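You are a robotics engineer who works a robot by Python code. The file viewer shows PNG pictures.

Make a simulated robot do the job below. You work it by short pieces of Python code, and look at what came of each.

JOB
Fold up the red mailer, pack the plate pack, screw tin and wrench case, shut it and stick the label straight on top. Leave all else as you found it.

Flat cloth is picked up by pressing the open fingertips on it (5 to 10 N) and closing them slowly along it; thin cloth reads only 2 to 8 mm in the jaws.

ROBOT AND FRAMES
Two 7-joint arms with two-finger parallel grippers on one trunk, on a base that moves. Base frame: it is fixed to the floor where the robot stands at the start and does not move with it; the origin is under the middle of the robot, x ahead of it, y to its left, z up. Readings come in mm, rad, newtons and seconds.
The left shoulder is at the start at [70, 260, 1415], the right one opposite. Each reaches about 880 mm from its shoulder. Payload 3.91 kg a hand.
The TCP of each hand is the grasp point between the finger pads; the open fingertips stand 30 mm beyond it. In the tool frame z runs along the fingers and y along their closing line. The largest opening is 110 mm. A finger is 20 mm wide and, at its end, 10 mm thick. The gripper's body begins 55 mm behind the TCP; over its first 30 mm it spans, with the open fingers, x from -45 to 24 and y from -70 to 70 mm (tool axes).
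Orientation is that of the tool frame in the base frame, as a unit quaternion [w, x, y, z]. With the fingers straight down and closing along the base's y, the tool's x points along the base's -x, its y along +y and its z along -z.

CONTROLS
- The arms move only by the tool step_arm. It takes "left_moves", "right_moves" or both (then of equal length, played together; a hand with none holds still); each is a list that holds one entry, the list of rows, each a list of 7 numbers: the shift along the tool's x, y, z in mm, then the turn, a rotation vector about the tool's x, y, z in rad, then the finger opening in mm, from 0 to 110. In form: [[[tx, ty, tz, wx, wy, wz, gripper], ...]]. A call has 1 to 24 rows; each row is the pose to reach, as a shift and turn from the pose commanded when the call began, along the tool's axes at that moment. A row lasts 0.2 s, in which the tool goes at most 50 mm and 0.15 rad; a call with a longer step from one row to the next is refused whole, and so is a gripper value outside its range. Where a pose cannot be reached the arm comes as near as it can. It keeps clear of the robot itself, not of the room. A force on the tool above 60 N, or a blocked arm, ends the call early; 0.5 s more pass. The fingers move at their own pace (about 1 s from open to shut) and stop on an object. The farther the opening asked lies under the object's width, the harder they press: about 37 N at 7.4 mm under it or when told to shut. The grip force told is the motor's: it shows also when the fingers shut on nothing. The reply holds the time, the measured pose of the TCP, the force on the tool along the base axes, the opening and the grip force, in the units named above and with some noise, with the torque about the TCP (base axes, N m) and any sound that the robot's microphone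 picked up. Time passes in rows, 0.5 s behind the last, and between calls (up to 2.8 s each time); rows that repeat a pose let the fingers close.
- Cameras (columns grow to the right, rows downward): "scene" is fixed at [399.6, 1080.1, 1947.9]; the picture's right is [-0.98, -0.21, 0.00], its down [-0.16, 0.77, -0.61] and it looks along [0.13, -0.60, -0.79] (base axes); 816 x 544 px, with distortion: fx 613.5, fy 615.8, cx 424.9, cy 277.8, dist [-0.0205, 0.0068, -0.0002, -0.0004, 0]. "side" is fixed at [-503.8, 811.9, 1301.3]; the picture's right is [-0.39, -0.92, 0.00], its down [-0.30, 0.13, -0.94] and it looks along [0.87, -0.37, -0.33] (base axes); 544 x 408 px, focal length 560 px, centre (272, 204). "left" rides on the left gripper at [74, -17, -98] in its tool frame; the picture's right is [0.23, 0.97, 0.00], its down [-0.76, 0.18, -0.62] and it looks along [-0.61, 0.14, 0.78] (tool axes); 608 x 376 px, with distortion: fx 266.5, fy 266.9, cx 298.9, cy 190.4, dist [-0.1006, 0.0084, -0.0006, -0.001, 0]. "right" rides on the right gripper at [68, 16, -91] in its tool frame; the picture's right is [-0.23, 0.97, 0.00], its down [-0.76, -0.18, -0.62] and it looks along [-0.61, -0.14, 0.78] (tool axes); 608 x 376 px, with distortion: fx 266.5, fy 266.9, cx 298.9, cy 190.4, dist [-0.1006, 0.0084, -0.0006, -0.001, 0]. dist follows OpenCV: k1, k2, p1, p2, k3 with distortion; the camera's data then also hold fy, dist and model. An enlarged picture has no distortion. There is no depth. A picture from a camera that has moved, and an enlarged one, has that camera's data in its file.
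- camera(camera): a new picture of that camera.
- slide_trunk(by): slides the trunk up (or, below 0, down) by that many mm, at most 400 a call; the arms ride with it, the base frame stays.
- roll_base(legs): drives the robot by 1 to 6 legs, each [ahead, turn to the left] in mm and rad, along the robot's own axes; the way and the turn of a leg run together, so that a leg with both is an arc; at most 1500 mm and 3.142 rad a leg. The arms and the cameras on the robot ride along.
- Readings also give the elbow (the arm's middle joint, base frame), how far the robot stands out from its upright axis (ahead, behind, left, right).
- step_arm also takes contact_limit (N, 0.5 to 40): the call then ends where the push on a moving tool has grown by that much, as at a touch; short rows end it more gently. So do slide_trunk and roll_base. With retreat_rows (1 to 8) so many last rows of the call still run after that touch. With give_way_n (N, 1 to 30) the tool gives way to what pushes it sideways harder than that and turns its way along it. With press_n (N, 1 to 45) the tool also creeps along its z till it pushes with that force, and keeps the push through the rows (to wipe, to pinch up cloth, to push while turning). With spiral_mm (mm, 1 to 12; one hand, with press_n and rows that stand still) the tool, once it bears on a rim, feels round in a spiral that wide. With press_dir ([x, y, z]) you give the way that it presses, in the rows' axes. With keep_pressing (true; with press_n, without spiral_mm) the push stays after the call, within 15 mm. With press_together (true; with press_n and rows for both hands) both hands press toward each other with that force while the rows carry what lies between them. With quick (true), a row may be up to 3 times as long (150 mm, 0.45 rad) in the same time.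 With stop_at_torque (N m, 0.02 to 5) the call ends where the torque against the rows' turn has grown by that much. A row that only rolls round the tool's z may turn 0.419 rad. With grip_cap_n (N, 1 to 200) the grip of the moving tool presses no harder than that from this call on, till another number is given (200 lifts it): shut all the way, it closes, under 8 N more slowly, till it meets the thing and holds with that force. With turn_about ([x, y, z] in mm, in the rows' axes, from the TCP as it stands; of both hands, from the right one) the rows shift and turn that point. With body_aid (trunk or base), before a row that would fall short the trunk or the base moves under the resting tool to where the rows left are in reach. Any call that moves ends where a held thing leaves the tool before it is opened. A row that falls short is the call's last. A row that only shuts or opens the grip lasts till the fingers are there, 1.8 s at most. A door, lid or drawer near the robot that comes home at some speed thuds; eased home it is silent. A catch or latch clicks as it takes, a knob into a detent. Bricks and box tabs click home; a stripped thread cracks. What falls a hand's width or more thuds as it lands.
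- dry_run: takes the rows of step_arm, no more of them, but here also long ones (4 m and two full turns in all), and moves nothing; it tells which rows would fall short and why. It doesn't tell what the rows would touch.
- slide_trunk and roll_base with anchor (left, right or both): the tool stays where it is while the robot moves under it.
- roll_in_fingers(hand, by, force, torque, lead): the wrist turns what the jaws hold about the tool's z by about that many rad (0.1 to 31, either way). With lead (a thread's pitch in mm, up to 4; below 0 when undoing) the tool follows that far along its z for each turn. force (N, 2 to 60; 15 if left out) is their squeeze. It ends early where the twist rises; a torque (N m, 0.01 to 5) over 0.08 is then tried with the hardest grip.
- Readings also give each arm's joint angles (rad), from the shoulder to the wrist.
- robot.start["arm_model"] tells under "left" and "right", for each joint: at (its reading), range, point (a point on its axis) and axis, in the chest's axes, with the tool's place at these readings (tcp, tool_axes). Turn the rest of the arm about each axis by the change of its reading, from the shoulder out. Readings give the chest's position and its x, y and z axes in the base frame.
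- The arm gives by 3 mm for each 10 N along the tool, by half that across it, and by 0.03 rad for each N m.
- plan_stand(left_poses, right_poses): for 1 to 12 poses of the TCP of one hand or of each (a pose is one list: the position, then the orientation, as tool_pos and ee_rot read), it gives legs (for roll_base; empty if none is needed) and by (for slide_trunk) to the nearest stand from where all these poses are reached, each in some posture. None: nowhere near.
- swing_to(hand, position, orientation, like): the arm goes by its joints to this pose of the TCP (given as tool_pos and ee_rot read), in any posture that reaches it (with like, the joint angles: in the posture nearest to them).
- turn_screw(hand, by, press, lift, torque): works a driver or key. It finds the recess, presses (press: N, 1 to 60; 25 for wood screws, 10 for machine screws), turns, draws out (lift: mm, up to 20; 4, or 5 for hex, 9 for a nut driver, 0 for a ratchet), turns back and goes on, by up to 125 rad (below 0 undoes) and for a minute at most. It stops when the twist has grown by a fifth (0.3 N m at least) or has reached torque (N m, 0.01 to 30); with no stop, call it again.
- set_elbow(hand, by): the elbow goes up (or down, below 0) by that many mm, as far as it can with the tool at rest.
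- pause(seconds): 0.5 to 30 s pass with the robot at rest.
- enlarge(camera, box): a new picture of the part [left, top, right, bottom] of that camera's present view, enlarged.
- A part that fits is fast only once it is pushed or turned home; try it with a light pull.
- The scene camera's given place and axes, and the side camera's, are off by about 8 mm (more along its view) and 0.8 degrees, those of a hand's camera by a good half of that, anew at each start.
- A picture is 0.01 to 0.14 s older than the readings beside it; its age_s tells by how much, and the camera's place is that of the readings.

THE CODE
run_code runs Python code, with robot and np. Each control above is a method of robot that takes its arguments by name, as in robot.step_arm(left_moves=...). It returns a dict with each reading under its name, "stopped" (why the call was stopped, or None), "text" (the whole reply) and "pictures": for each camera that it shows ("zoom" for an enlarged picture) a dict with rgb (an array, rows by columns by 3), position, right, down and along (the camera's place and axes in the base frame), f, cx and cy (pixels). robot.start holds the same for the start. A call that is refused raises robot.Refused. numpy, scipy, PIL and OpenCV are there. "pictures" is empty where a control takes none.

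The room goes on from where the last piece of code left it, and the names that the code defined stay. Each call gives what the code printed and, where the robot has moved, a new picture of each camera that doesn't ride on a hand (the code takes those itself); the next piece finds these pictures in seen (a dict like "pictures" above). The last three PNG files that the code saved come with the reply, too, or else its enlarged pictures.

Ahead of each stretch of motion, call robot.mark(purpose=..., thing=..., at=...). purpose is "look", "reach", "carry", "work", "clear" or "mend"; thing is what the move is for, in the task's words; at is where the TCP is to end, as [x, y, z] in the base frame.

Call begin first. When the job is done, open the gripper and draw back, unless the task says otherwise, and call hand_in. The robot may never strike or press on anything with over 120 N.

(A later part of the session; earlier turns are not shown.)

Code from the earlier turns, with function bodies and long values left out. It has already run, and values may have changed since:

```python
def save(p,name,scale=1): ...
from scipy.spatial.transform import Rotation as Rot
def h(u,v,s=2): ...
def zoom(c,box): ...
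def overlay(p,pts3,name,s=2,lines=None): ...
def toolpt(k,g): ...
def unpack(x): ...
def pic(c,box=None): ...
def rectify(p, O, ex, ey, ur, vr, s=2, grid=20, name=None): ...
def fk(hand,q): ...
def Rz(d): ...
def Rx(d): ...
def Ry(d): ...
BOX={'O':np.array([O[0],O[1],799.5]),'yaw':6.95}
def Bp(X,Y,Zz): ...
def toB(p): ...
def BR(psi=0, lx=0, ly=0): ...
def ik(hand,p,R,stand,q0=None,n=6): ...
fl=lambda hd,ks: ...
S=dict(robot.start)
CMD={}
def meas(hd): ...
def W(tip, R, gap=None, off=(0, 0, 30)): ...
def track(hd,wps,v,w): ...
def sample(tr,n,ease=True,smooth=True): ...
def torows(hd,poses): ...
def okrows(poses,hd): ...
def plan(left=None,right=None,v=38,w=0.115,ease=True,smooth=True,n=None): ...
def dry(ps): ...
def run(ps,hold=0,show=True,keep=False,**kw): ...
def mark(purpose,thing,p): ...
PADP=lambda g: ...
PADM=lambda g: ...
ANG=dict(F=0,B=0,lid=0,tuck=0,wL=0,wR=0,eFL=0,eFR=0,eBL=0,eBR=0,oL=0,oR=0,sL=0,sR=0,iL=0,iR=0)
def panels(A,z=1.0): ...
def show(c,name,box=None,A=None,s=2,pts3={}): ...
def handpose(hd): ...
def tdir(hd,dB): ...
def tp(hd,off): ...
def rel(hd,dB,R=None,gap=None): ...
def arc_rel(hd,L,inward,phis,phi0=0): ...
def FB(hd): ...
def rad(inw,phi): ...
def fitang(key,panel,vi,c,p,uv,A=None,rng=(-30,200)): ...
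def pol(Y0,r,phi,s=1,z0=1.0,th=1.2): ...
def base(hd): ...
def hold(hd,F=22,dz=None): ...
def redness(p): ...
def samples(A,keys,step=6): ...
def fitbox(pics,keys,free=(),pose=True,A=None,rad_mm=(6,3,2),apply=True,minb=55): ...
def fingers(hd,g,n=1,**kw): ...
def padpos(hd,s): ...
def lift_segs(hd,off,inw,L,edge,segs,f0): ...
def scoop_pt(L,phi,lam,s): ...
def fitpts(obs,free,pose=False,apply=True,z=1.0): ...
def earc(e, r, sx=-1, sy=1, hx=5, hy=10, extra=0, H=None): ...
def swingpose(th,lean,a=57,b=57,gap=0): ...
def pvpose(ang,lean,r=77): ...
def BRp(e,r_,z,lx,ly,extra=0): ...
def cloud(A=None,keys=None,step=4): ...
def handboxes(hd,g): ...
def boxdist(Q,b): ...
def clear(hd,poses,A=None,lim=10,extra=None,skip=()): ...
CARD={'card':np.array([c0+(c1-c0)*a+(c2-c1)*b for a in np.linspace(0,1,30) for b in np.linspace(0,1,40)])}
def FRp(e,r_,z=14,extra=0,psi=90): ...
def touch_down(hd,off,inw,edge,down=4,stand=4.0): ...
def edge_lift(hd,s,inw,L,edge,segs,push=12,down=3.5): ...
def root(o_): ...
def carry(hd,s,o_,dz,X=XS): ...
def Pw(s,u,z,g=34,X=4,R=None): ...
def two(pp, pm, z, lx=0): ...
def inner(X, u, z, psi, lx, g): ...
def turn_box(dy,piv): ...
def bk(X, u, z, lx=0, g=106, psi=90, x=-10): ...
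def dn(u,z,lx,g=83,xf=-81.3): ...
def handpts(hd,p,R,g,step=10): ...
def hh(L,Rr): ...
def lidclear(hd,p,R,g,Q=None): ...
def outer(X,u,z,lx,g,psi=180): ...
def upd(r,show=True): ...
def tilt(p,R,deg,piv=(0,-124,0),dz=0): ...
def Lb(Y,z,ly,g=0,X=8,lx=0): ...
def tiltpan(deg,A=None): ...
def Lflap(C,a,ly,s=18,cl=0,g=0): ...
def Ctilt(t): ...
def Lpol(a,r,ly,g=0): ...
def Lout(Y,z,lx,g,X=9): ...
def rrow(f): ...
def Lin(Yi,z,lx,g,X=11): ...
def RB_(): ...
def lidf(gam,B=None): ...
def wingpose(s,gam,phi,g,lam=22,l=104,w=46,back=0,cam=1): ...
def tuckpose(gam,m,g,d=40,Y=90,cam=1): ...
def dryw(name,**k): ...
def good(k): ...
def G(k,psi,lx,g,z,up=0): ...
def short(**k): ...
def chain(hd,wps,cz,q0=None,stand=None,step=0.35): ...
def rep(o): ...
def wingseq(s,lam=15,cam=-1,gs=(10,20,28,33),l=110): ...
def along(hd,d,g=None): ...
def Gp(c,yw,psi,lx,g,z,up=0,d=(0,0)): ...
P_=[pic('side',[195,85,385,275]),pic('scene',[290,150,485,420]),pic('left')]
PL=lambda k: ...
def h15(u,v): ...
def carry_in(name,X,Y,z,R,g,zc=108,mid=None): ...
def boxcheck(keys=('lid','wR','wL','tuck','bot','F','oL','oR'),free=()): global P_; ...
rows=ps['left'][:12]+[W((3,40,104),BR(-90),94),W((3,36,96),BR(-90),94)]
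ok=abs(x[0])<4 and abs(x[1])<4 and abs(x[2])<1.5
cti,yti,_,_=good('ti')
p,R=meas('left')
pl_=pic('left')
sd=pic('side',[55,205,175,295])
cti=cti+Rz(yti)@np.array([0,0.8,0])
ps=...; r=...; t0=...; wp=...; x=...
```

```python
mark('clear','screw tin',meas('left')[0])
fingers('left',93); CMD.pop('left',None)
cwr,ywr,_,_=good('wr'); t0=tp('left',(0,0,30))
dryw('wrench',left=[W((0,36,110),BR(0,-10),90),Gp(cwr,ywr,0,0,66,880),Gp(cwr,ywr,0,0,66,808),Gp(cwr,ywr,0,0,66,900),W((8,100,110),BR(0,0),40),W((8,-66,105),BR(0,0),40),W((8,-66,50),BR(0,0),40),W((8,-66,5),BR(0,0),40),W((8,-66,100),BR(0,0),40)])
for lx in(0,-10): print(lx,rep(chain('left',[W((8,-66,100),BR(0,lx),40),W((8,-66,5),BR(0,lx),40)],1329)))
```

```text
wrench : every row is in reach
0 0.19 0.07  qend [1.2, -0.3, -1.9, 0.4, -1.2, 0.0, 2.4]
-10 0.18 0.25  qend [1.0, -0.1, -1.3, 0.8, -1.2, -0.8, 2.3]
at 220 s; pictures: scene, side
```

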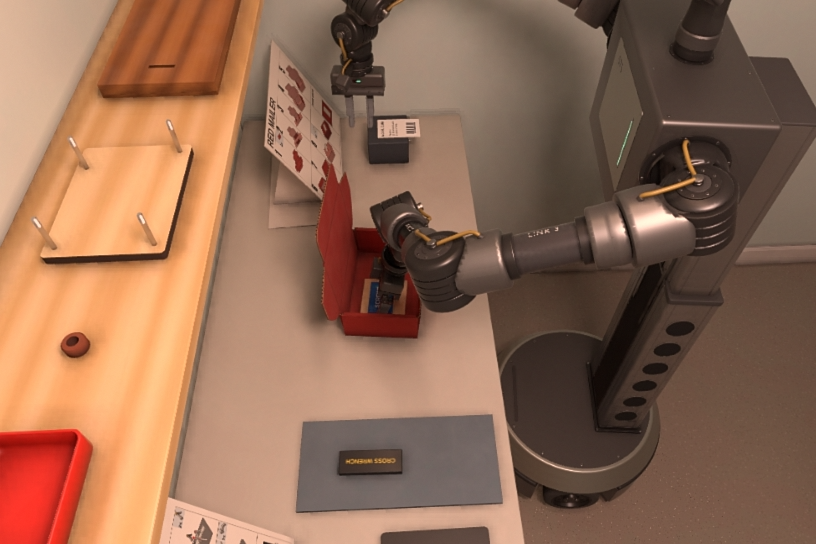

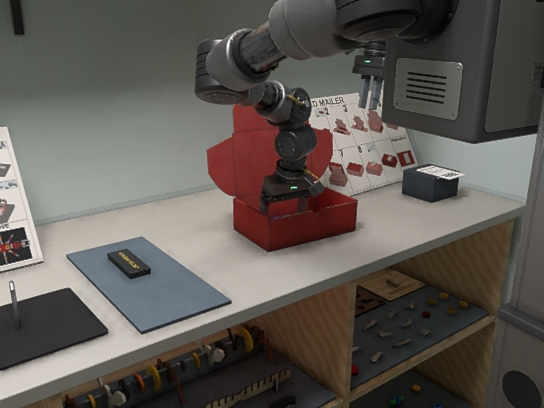

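```python
dryw('wrench',left=[W((0,36,110),BR(0,-10),90),Gp(cwr,ywr,0,-7,66,880),Gp(cwr,ywr,0,-7,66,808),Gp(cwr,ywr,0,-7,66,900),W((8,100,110),BR(0,-7),40),W((8,-66,105),BR(0,-7),40),W((8,-66,50),BR(0,-7),40),W((8,-66,5),BR(0,-7),40),W((8,-66,100),BR(0,-7),40)])
wp=[W((t0[0]-4,t0[1],60),BR(0,-14),93),W((t0[0]-6,t0[1]+4,100),BR(0,-12),93),W((0,200,112),BR(2,-9),66),Gp(cwr,ywr,0,-7,66,809,up=75),Gp(cwr,ywr,0,-7,66,809,up=30)]
ps=plan(left=wp,v=40); dry(ps); clear('left',ps['left'],A=ANG,lim=12)
mark('reach','wrench case',Gp(cwr,ywr,0,-7,66,809)[0])
r=run(ps); p,R=meas('left'); print('err',p-ps['left'][-1][0],np.degrees(Rot.from_matrix(R@ps['left'][-1][1].T).as_rotvec()))
pl_=pic('left'); overlay(pl_,{},'a.png',2,lines=[PL('wr')])
```

```text
wrench : every row is in reach
dry(16 rows): every row is in reach
left near: nothing
t 224.2 stopped: None
  left B tcp [-12.5 410.4  69.7] tip [ -8.8 410.6  39.9] F [-0.3  0.2  0.1] gap 66.4 0.0 q [1.27, 0.9, -1.79, 1.38, -0.99, -0.16, 2.12]
  right B tcp [  67.9 -272.3  294. ] tip [  67.7 -268.   264.3] F [0.3 0.5 0.7] gap 30.1 0.0 q [1.91, 0.4, -2.21, 1.37, -1.01, 0.49, -2.14]
  >> left joints allow a turn about the tool's z of: [5.411, -1.047] | stops so far: 2, the hardest at 85 N
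err [-2.5  0.1  1.5] [-0.1 -0.1 -0. ]
at 224 s; pictures: scene, side, a.png
```

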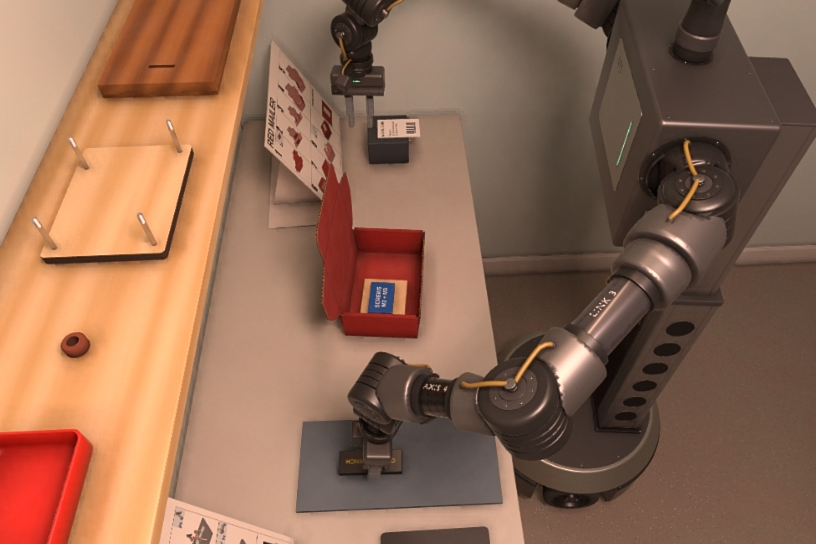

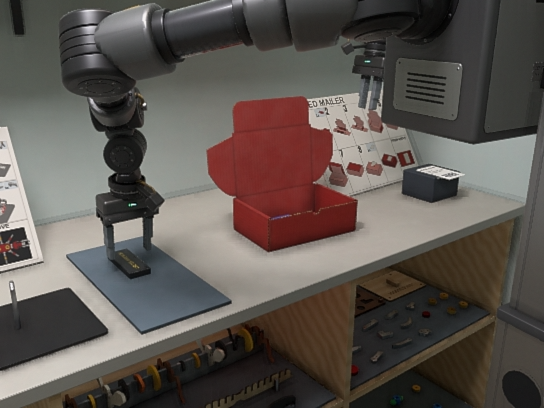

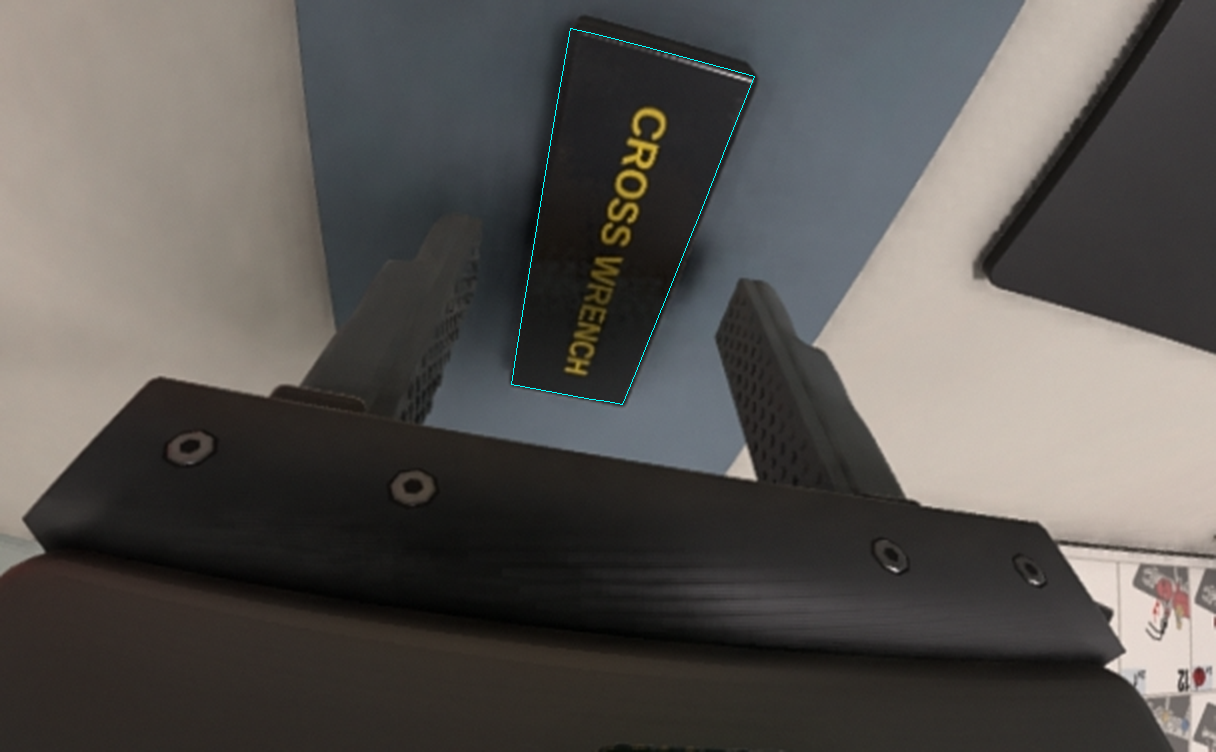

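```python
r=run(plan(left=[Gp(cwr,ywr,0,-7,66,809.5)],v=13),keep=True,show=False)
r=fingers('left',38); print(S['left_finger_gap'],S['left_grasp_force'],FB('left'),tp('left',(0,0,30)))
if S['left_finger_gap']>40:
    t0=tp('left',(0,0,30)); R_=meas('left')[1]; Rt=BR(0,-7)
    wp=[W((t0[0]-3,t0[1],t0[2]+30),R_,38),W((-5,330,95),R_,38),W((2,170,112),Rt,38),W((6,-50,108),Rt,38),W((7,-66,92),Rt,38)]
    ps=plan(left=wp,v=38); dry(ps); clear('left',[(p,R,44) for p,R,g in ps['left']],A=ANG,lim=12)
    mark('carry','wrench case',W((7,-66,6),Rt)[0])
    r=run(ps); x=boxcheck(); save(pic('left'),'b.png',2)
    if abs(x[0])<4 and abs(x[1])<4 and abs(x[2])<1.5 and not r['stopped']:
        r=run(plan(left=[W((7,-66,16),Rt,38)],v=26),keep=True,show=False); print(tp('left',(0,0,30)),FB('left'))
        r=run(plan(left=[W((7,-66,1),Rt,38)],v=4,ease=False),contact_limit=4)
save(pic('left'),'a.png',2)
```

```text
43.9 28.9 [ 0.3 -0.2  3.3] [ -0.6 409.6   8.9]
dry(14 rows): every row is in reach
left near: nothing
t 229.5 stopped: None
  left B tcp [  7.3 -66.9 119.2] tip [ 10.9 -67.1  89.4] F [ 0.  -0.5 -0.9] gap 43.9 29.4 q [1.36, -0.13, -1.75, 1.04, -1.28, -0.21, 2.75]
  right B tcp [  68.2 -272.9  293.6] tip [  68.  -268.6  263.9] F [ 0.4 -0.5  0. ] gap 30.1 0.1 q [1.91, 0.4, -2.21, 1.37, -1.01, 0.49, -2.14]
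  >> left joints allow a turn about the tool's z of: [6.283, -0.349] | stops so far: 2, the hardest at 85 N
fit dX 0.2 dY -0.1 dyaw -0.02 {} n [216, 278] mad 0.31
[  7.3 -65.   18.1] [ 0.5 -0.7 -1. ]
t 232.0 stopped: None
  left B tcp [  3.1 -66.7  33.8] tip [  6.7 -66.6   4. ] F [0.4 0.9 0.4] gap 43.9 29.4 q [1.21, -0.19, -1.84, 0.82, -1.13, -0.23, 2.59]
  right B tcp [  67.8 -272.3  293.8] tip [  67.7 -268.   264.1] F [ 0.2  0.1 -0.2] gap 30.1 0.1 q [1.91, 0.4, -2.21, 1.37, -1.01, 0.49, -2.14]
  >> left joints allow a turn about the tool's z of: [6.109, -1.92] | stops so far: 2, the hardest at 85 N
at 232 s; pictures: scene, side, b.png, a.png
```

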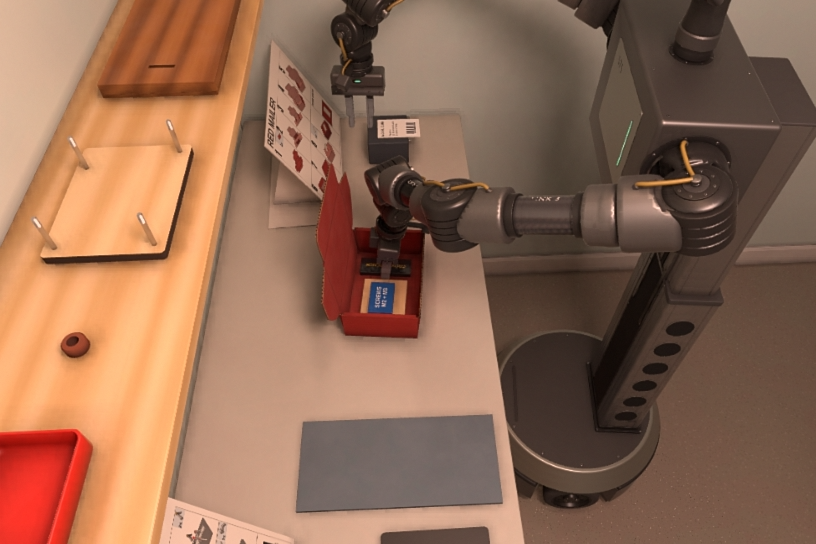

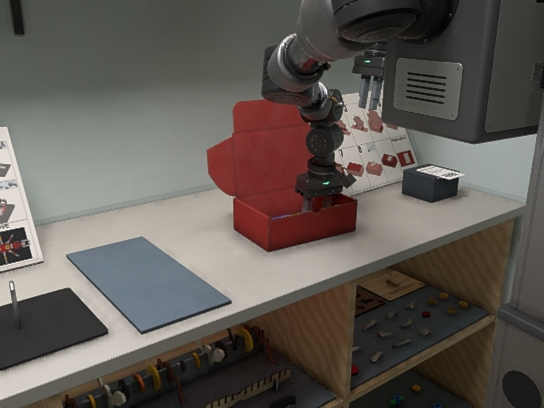

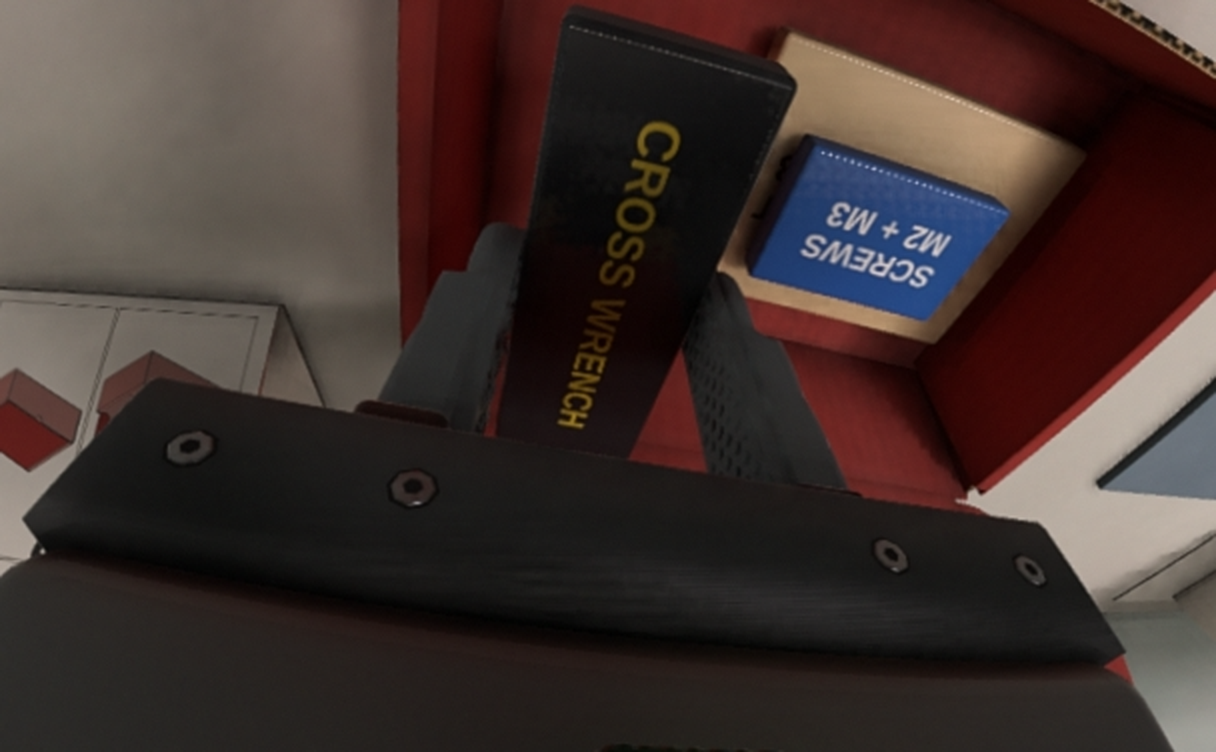

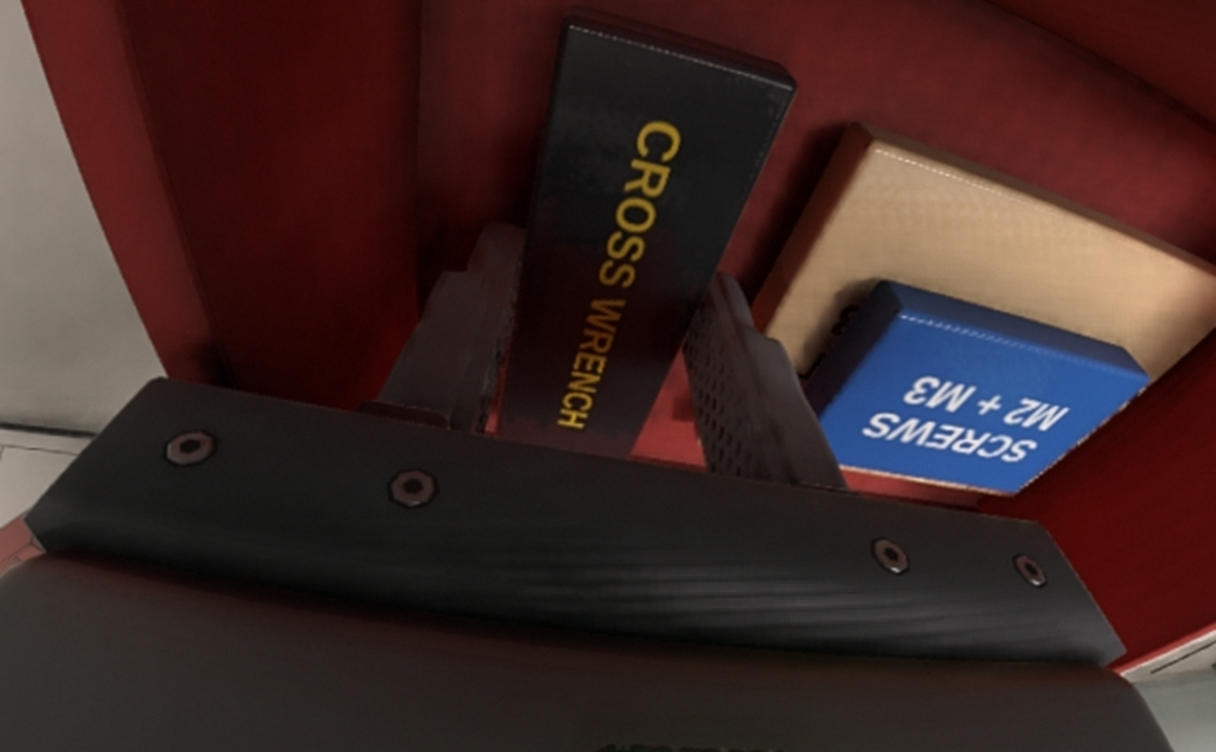

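```python
g0=ANG['B']-90
for lam,l in((15,110),(8,108),(3,106)):
    for s,hd in((1,'left'),(-1,'right')):
        fs=(0,15,30,45,60,75,92); sq=[wingpose(s,g0,f,2,lam,l,cam=-1) for f in fs]
        print(lam,l,end=' '); clear(hd,sq,A=lambda i:dict(ANG,wL=fs[i],wR=fs[i]),lim=25,extra=CARD,skip=(('fing','wL'),('fing','wR')))
for cz in(1329,1365,1400):
    for lam,l in((15,110),(6,108)):
        gs=(10,20,28,34,40)
        for s,hd,pre_ in((1,'left',[W((30,200,230),BR(-90),20),W((30,200,230),BR(-200),20)]),(-1,'right',[])):
            o=chain(hd,pre_+wingseq(s,lam,-1,gs,l),cz,step=0.12)
            print(cz,lam,hd,' '.join('%.2f'%m for q,e,m,P in o[-6:]),'j5',[round(q[4],1) for q,*_ in o[-6:]],'j6',[round(q[5],1) for q,*_ in o[-6:]],'j7',[round(q[6],1) for q,*_ in o[-6:]])
```

```text
15 110 left near: cam-tuck 20@6
15 110 right near: cam-tuck 14@1
8 108 left near: cam-tuck 7@0
8 108 right near: cam-tuck 1@0
3 106 left near: cam-tuck -2@0, wrist-tuck 20@6, body-tuck 25@6
3 106 right near: cam-tuck -6@0, wrist-tuck 20@6, body-tuck 25@6
1329 15 left 0.37 0.37 0.33 0.27 0.15 0.00 j5 [np.float64(-1.1), np.float64(-1.1), np.float64(-1.1), np.float64(-1.2), np.float64(-1.3), np.float64(-1.5)] j6 [np.float64(0.0), np.float64(-0.4), np.float64(-0.7), np.float64(-1.0), np.float64(-1.1), np.float64(-1.2)] j7 [np.float64(-0.3), np.float64(-0.1), np.float64(0.1), np.float64(0.3), np.float64(0.7), np.float64(1.0)]
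1329 15 right 0.36 0.35 0.30 0.22 0.11 0.00 j5 [np.float64(-1.1), np.float64(-1.1), np.float64(-1.2), np.float64(-1.3), np.float64(-1.4), np.float64(-1.5)] j6 [np.float64(0.1), np.float64(-0.4), np.float64(-0.7), np.float64(-0.8), np.float64(-1.0), np.float64(-1.0)] j7 [np.float64(-0.2), np.float64(0.1), np.float64(0.3), np.float64(0.5), np.float64(0.8), np.float64(1.1)]
1329 6 left 0.35 0.37 0.36 0.33 0.29 0.20 j5 [np.float64(-1.1), np.float64(-1.1), np.float64(-1.1), np.float64(-1.1), np.float64(-1.2), np.float64(-1.3)] j6 [np.float64(0.3), np.float64(-0.2), np.float64(-0.5), np.float64(-0.8), np.float64(-0.9), np.float64(-1.1)] j7 [np.float64(-0.4), np.float64(-0.1), np.float64(-0.0), np.float64(0.1), np.float64(0.2), np.float64(0.5)]
1329 6 right 0.34 0.36 0.34 0.30 0.24 0.15 j5 [np.float64(-1.1), np.float64(-1.1), np.float64(-1.1), np.float64(-1.2), np.float64(-1.2), np.float64(-1.3)] j6 [np.float64(0.3), np.float64(-0.2), np.float64(-0.5), np.float64(-0.7), np.float64(-0.8), np.float64(-0.9)] j7 [np.float64(-0.3), np.float64(-0.1), np.float64(0.1), np.float64(0.3), np.float64(0.4), np.float64(0.6)]
1365 15 left 0.37 0.37 0.34 0.28 0.24 0.50 j5 [np.float64(-1.1), np.float64(-1.1), np.float64(-1.1), np.float64(-1.2), np.float64(-1.2), np.float64(-0.8)] j6 [np.float64(-0.0), np.float64(-0.5), np.float64(-0.8), np.float64(-1.1), np.float64(-1.4), np.float64(-1.5)] j7 [np.float64(-0.3), np.float64(-0.1), np.float64(0.0), np.float64(0.1), np.float64(-0.2), np.float64(-0.3)]
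1365 15 right 0.35 0.35 0.30 0.21 0.11 0.00 j5 [np.float64(-1.1), np.float64(-1.1), np.float64(-1.2), np.float64(-1.3), np.float64(-1.4), np.float64(-1.5)] j6 [np.float64(0.0), np.float64(-0.5), np.float64(-0.7), np.float64(-0.9), np.float64(-1.1), np.float64(-1.1)] j7 [np.float64(-0.3), np.float64(-0.0), np.float64(0.2), np.float64(0.4), np.float64(0.6), np.float64(1.0)]
1365 6 left 0.35 0.38 0.37 0.34 0.31 0.31 j5 [np.float64(-1.1), np.float64(-1.1), np.float64(-1.1), np.float64(-1.1), np.float64(-1.2), np.float64(-1.2)] j6 [np.float64(0.2), np.float64(-0.3), np.float64(-0.6), np.float64(-0.9), np.float64(-1.0), np.float64(-1.3)] j7 [np.float64(-0.4), np.float64(-0.2), np.float64(-0.1), np.float64(-0.0), np.float64(0.0), np.float64(-0.2)]
1365 6 right 0.34 0.36 0.34 0.30 0.24 0.15 j5 [np.float64(-1.1), np.float64(-1.1), np.float64(-1.1), np.float64(-1.2), np.float64(-1.2), np.float64(-1.3)] j6 [np.float64(0.3), np.float64(-0.2), np.float64(-0.5), np.float64(-0.8), np.float64(-0.9), np.float64(-1.1)] j7 [np.float64(-0.4), np.float64(-0.1), np.float64(0.0), np.float64(0.2), np.float64(0.3), np.float64(0.4)]
1400 15 left 0.37 0.38 0.36 0.50 0.59 0.23 j5 [np.float64(-1.1), np.float64(-1.1), np.float64(-1.1), np.float64(-1.0), np.float64(0.3), np.float64(1.2)] j6 [np.float64(-0.1), np.float64(-0.6), np.float64(-0.9), np.float64(-1.3), np.float64(-1.4), np.float64(-1.2)] j7 [np.float64(-0.4), np.float64(-0.2), np.float64(-0.2), np.float64(-0.6), np.float64(-1.6), np.float64(-2.5)]
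1400 15 right 0.35 0.35 0.30 0.21 0.57 0.52 j5 [np.float64(-1.1), np.float64(-1.1), np.float64(-1.2), np.float64(-1.3), np.float64(-0.7), np.float64(-0.7)] j6 [np.float64(-0.1), np.float64(-0.5), np.float64(-0.8), np.float64(-1.1), np.float64(-1.4), np.float64(-1.5)] j7 [np.float64(-0.3), np.float64(-0.1), np.float64(0.0), np.float64(0.1), np.float64(-0.7), np.float64(-0.5)]
1400 6 left 0.35 0.38 0.38 0.37 0.44 0.61 j5 [np.float64(-1.1), np.float64(-1.1), np.float64(-1.1), np.float64(-1.1), np.float64(-1.0), np.float64(0.1)] j6 [np.float64(0.2), np.float64(-0.4), np.float64(-0.7), np.float64(-0.9), np.float64(-1.2), np.float64(-1.3)] j7 [np.float64(-0.5), np.float64(-0.3), np.float64(-0.2), np.float64(-0.2), np.float64(-0.5), np.float64(-1.6)]
1400 6 right 0.33 0.36 0.34 0.31 0.25 0.61 j5 [np.float64(-1.1), np.float64(-1.1), np.float64(-1.1), np.float64(-1.2), np.float64(-1.2), np.float64(-0.8)] j6 [np.float64(0.2), np.float64(-0.3), np.float64(-0.6), np.float64(-0.9), np.float64(-1.1), np.float64(-1.4)] j7 [np.float64(-0.4), np.float64(-0.2), np.float64(-0.1), np.float64(0.0), np.float64(-0.0), np.float64(-0.7)]
at 232 s; pictures: none, as the robot has not moved
```

```python
mark('clear','wrench case',meas('left')[0])
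fingers('left',50); CMD.clear()
def WP(s,gam,phi,g,back=0): return wingpose(s,gam,phi,g,12,109,48,back,-1)
t0=tp('left',(0,0,30))
wl=[W((t0[0]-3,t0[1],50),BR(0,-6),50),W((t0[0]-8,t0[1]+4,100),BR(-5,-5),50),W((-25,20,165),BR(-75,-3),30),W((-15,130,225),BR(-150,0,4),30),W((45,205,255),BR(-220,2,8),30),WP(1,g0,0,30,62),WP(1,g0,0,30,34)]
psl=plan(left=wl,v=40,w=0.138)['left']; n=len(psl); print(n)
psr_=plan(right=[WP(-1,g0,0,30,70),WP(-1,g0,0,30,34)],v=16)['right']; pr0=(*base('right'),30); psr=[pr0]*(n-len(psr_))+list(psr_)
clear('left',psl,A=ANG,lim=20,extra=CARD); clear('right',psr_,A=ANG,lim=20,extra=CARD)
print(min(hh(a,b)[0] for a,b in zip(psl,psr)))
o=chain('left',psl[::3]+[psl[-1]],1329); print(rep(o))
dryw('first',left=psl[:20])
```

```text
43
left near: fing-iR 10@0, fing-eBR 13@0, fing-eFR 13@0, fing-oR 16@0, fing-wL 20@42
right near: fing-wR 20@8
89.51624327244399
0.18 0.21 0.26 0.32 0.35 0.38 0.39 0.39 0.38 0.37 0.36 0.36 0.38 0.32 0.32 0.32  qend [1.8, 0.2, -2.2, 1.0, -1.0, 0.7, -2.3]
first : every row is in reach
at 233 s; pictures: scene, side
```

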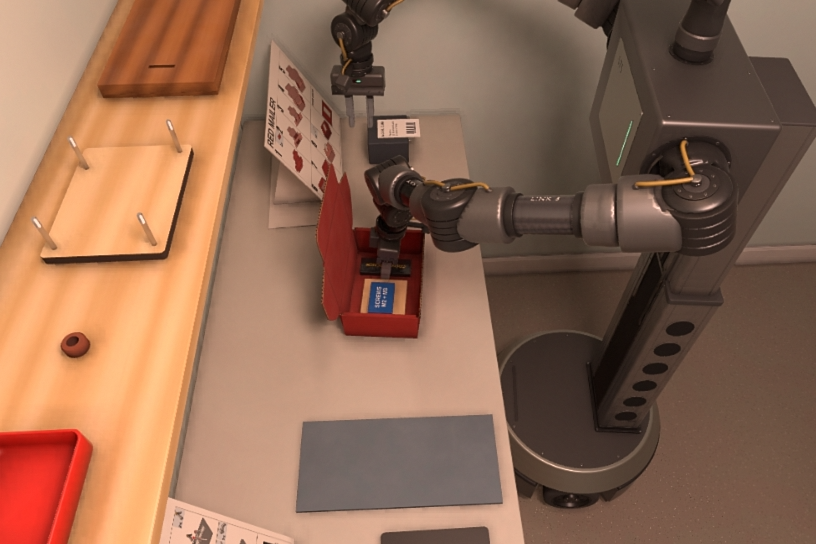

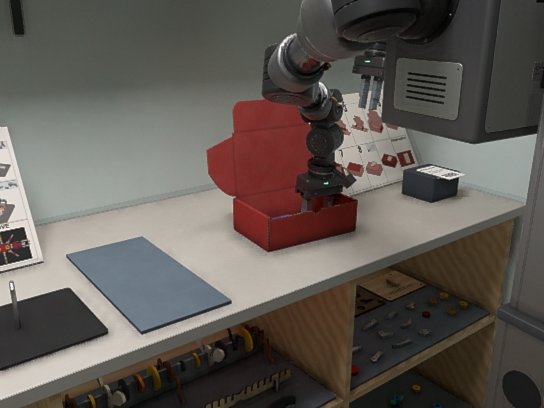

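```python
mark('reach','red mailer',psl[-1][0])
r=run({'left':psl[:22]},keep=True,show=False)
if not r['stopped']:
    r=run({'left':psl[22:],'right':psr[22:]})
for hd,t in(('left',psl[-1]),('right',psr[-1])):
    p,R=meas(hd); print(hd,'err',p-t[0],np.degrees(Rot.from_matrix(R@t[1].T).as_rotvec()))
x=boxcheck(free=('B',))
pl_=pic('left'); pr_=pic('right')
overlay(pl_,{},'a.png',2,lines=list(panels(ANG).values())); overlay(pr_,{},'b.png',2,lines=list(panels(ANG).values()))
save(pic('scene',[330,205,450,345]),'c.png',1)
```

```text
t 242.4 stopped: None
  left B tcp [ 98.6 177.3 249.4] tip [ 96.  171.1 220.2] F [-1.  -0.4  0.1] gap 30.1 0.2 q [1.79, 0.27, -2.28, 1.06, -0.95, 0.69, -2.22]
  right B tcp [ 103.9 -175.3  249.2] tip [ 101.2 -169.1  220. ] F [ 0.6 -0.5 -0.3] gap 30.1 0.1 q [1.75, 0.1, -2.24, 0.95, -0.98, 0.71, -2.15]
  >> left joints allow a turn about the tool's z of: [1.047, -5.585] | right joints allow a turn about the tool's z of: [5.585, -1.047] | stops so far: 2, the hardest at 85 N
left err [-4.8  2.3 -1. ] [ 0.1 -0.3  0.2]
right err [ 1.1 -0.9 -1.2] [ 0.1 -0.1 -0. ]
fit dX -0.0 dY 0.2 dyaw 0.16 {'B': np.float64(84.9)} n [245, 208] mad 0.32
at 242 s; pictures: scene, side, a.png, b.png, c.png
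```

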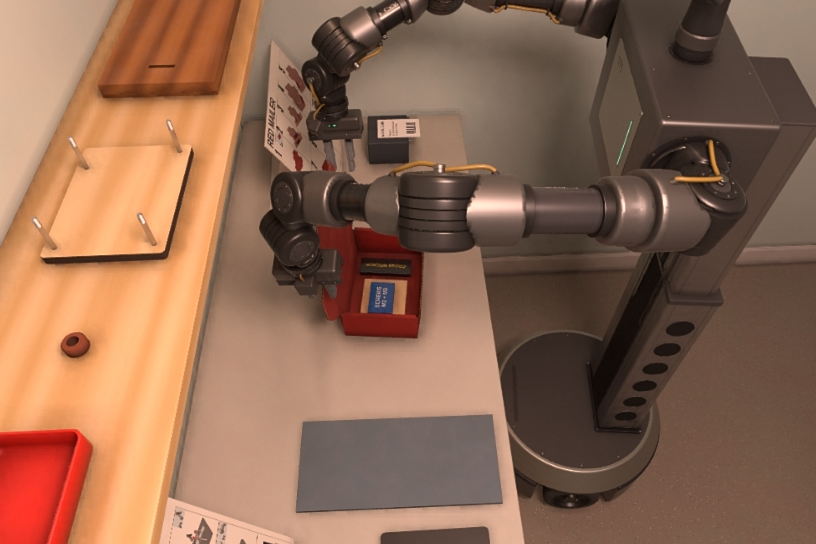

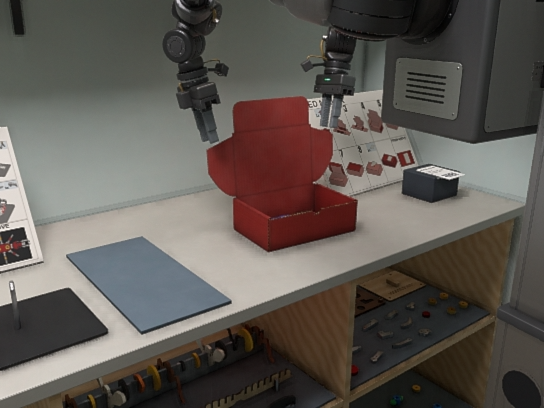

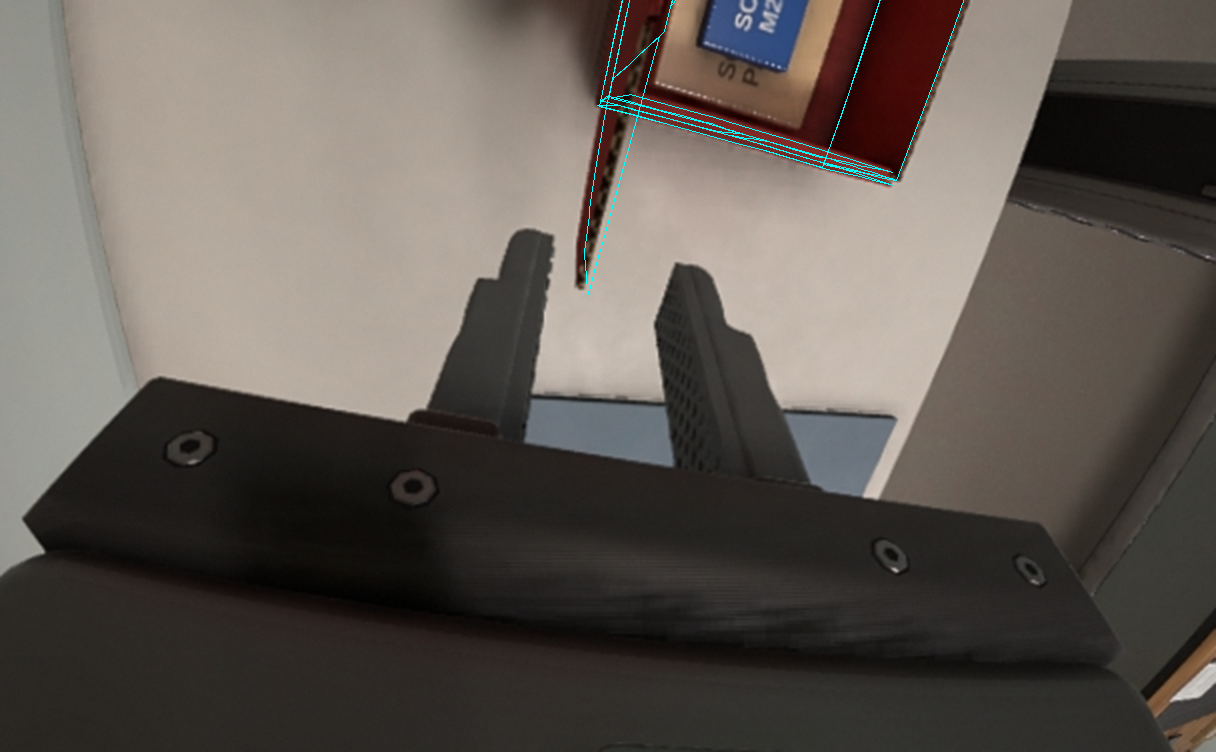

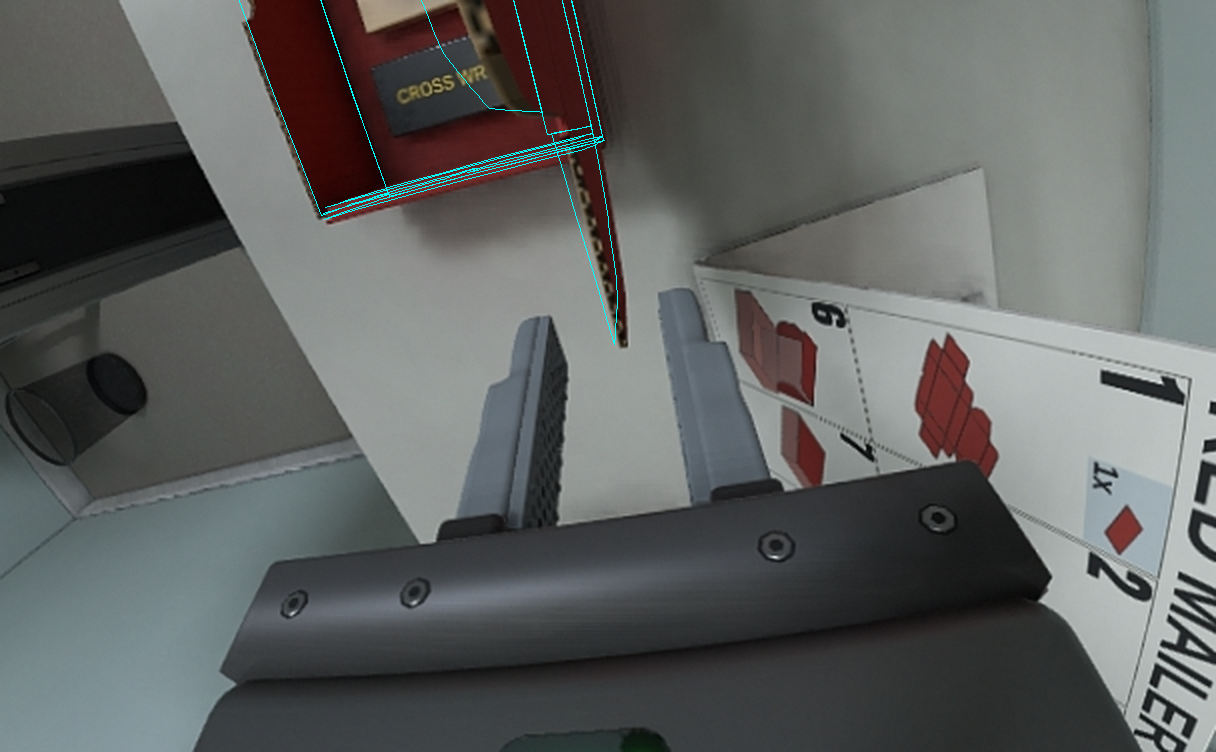

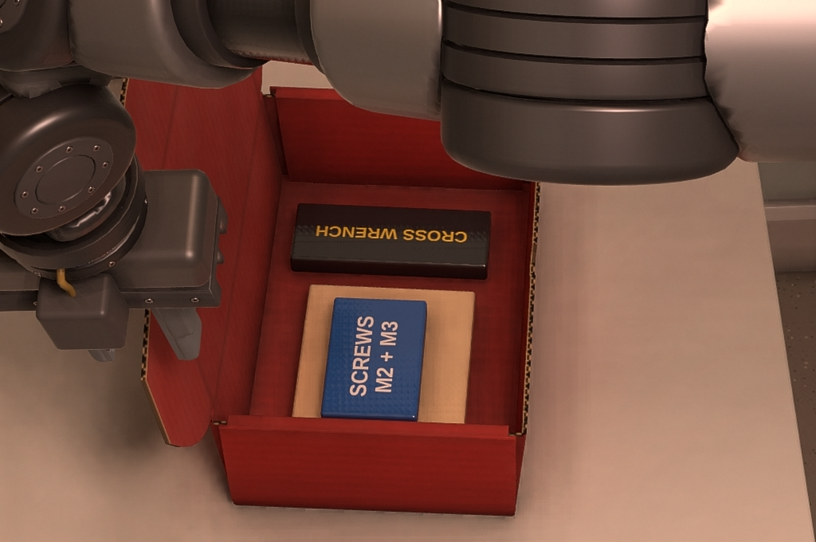

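```python
fitbox(P_+[pl_,pr_,pic('side',[165,85,425,285])],['lid','wR','wL','tuck','bot','F','oL','oR'],free=('B',),rad_mm=(4,3,2),apply=True); print(BOX)
fitpts([(pl_,'wL',5,h(581,287)),(pr_,'wR',5,h(623,346))],('B',),apply=False)
ANG['B']=84.4; g0=ANG['B']-90
ps=plan(left=[WP(1,g0,0,30,16),WP(1,g0,0,22,0)],right=[WP(-1,g0,0,30,16),WP(-1,g0,0,22,0)],v=9)
mark('reach','red mailer',ps['left'][-1][0])
r=run(ps)
for hd in('left','right'):
    p,R=meas(hd); t=ps[hd][-1]; print(hd,'err',RB_().T@(p-t[0]),np.degrees(Rot.from_matrix(R@t[1].T).as_rotvec()))
pl_=pic('left',[220,40,400,200]); pr_=pic('right',[210,50,390,210])
overlay(pl_,{},'a.png',1.5 and 2,lines=[panels(ANG)['wL']]); overlay(pr_,{},'b.png',2,lines=[panels(ANG)['wR']])
```

```text
fit dX 0.1 dY 0.2 dyaw 0.03 {'B': np.float64(85.0)} n [245, 209, 116, 46, 253] mad 0.51
{'O': array([636.8, 264.5, 800.4]), 'yaw': np.float64(8.958222747914835)}
{'B': 84.2}  res mm [-0.3  2.1 -0.3 -1.3]
t 244.0 stopped: None
  left B tcp [102.9 169.1 218.4] tip [ 99.9 162.8 189.2] F [ 0.2 -0.3 -0.1] gap 22.1 0.0 q [1.72, 0.24, -2.3, 1.0, -0.92, 0.69, -2.22]
  right B tcp [  97.8 -167.2  217. ] tip [  94.8 -161.   187.8] F [ 0.7  0.3 -0.5] gap 22.1 0.1 q [1.69, 0.08, -2.25, 0.92, -0.95, 0.69, -2.15]
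  >> left joints allow a turn about the tool's z of: [1.047, -5.585] | right joints allow a turn about the tool's z of: [5.585, -1.047] | stops so far: 2, the hardest at 85 N
left err [2.7 1.8 1.1] [0.  0.3 0.1]
right err [-2.4  0.1 -0.3] [-0.1  0.3  0.4]
at 244 s; pictures: scene, side, a.png, b.png
```

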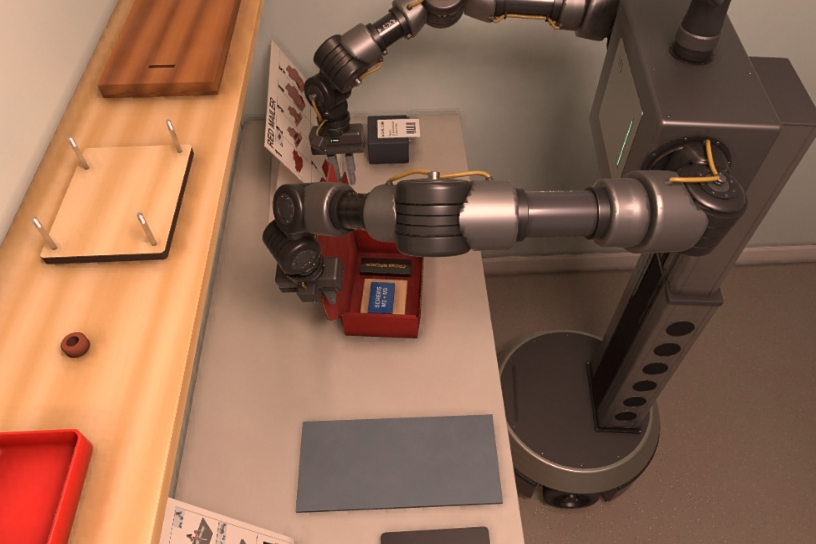

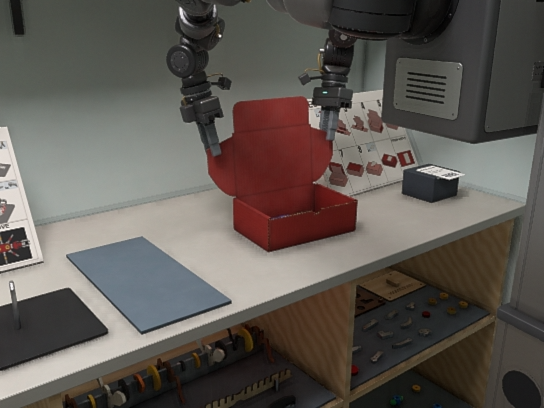

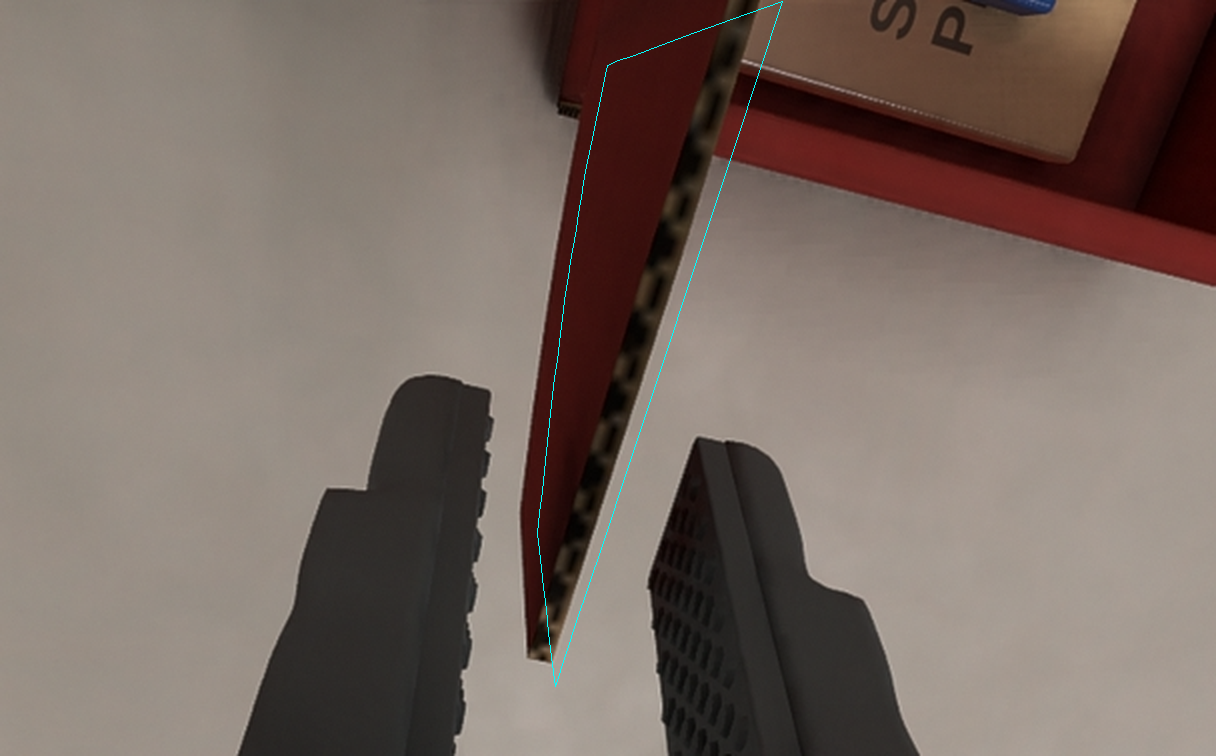

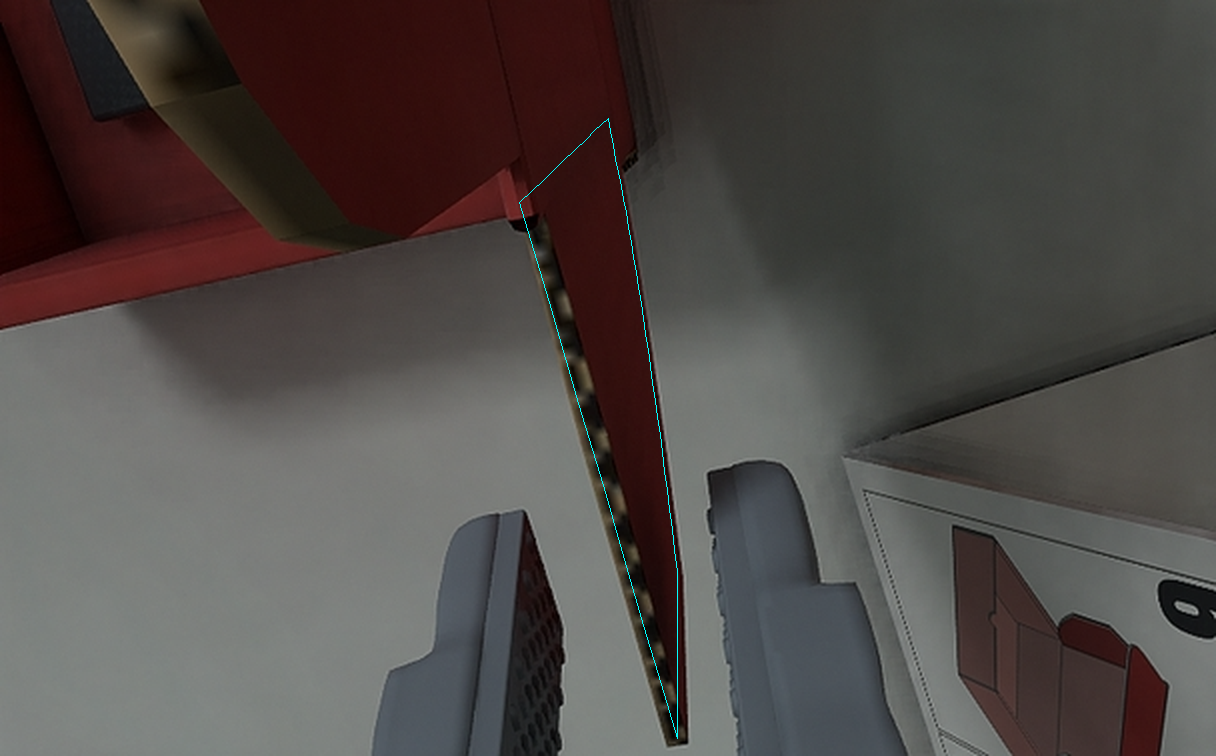

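```python
iL,iR=WP(1,g0,0,0),WP(-1,g0,0,0)
CMD['left']=(iL[0]+RB_()@np.array([0.7,3.5,1.0]),meas('left')[1]); CMD['right']=(iR[0]+RB_()@np.array([-2.4,0.5,-0.3]),meas('right')[1])
mark('reach','red mailer',iL[0])
r=run({'left':[(iL[0],iL[1],12),iL,iL],'right':[(iR[0],iR[1],12),iR,iR]},keep=True)
phis=np.r_[2,6,12,19,26,33,40,47,54,61,68,75,82,88,92,94]
rl=[WP(1,g0,f,0) for f in phis]; rr=[WP(-1,g0,f,0) for f in phis]
print(okrows(rl,'left'),okrows(rr,'right')); dry({'left':rl+[WP(1,g,94,0) for g in(2,10,18,26,32,38)],'right':rr+[WP(-1,g,94,0) for g in(2,10,18,26,32,38)]})
save(pic('left',[220,40,400,200]),'a.png',1.5); save(pic('right',[210,50,390,210]),'b.png',1.5)
```

```text
t 244.9 stopped: None
  left B tcp [102.1 164.4 219.5] tip [ 99.5 158.2 190.3] F [-0.3  1.2  0.2] gap 1.7 37.1 q [1.72, 0.24, -2.29, 1.02, -0.92, 0.67, -2.2]
  right B tcp [ 100.9 -167.8  219.5] tip [  98.2 -161.6  190.3] F [-0.1 -0.5 -0.4] gap 1.5 37.4 q [1.69, 0.08, -2.25, 0.92, -0.94, 0.68, -2.14]
  >> left joints allow a turn about the tool's z of: [1.047, -5.585] | right joints allow a turn about the tool's z of: [5.585, -1.047] | stops so far: 2, the hardest at 85 N
True True
dry(22 rows): every row is in reach
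at 245 s; pictures: scene, side, a.png, b.png
```

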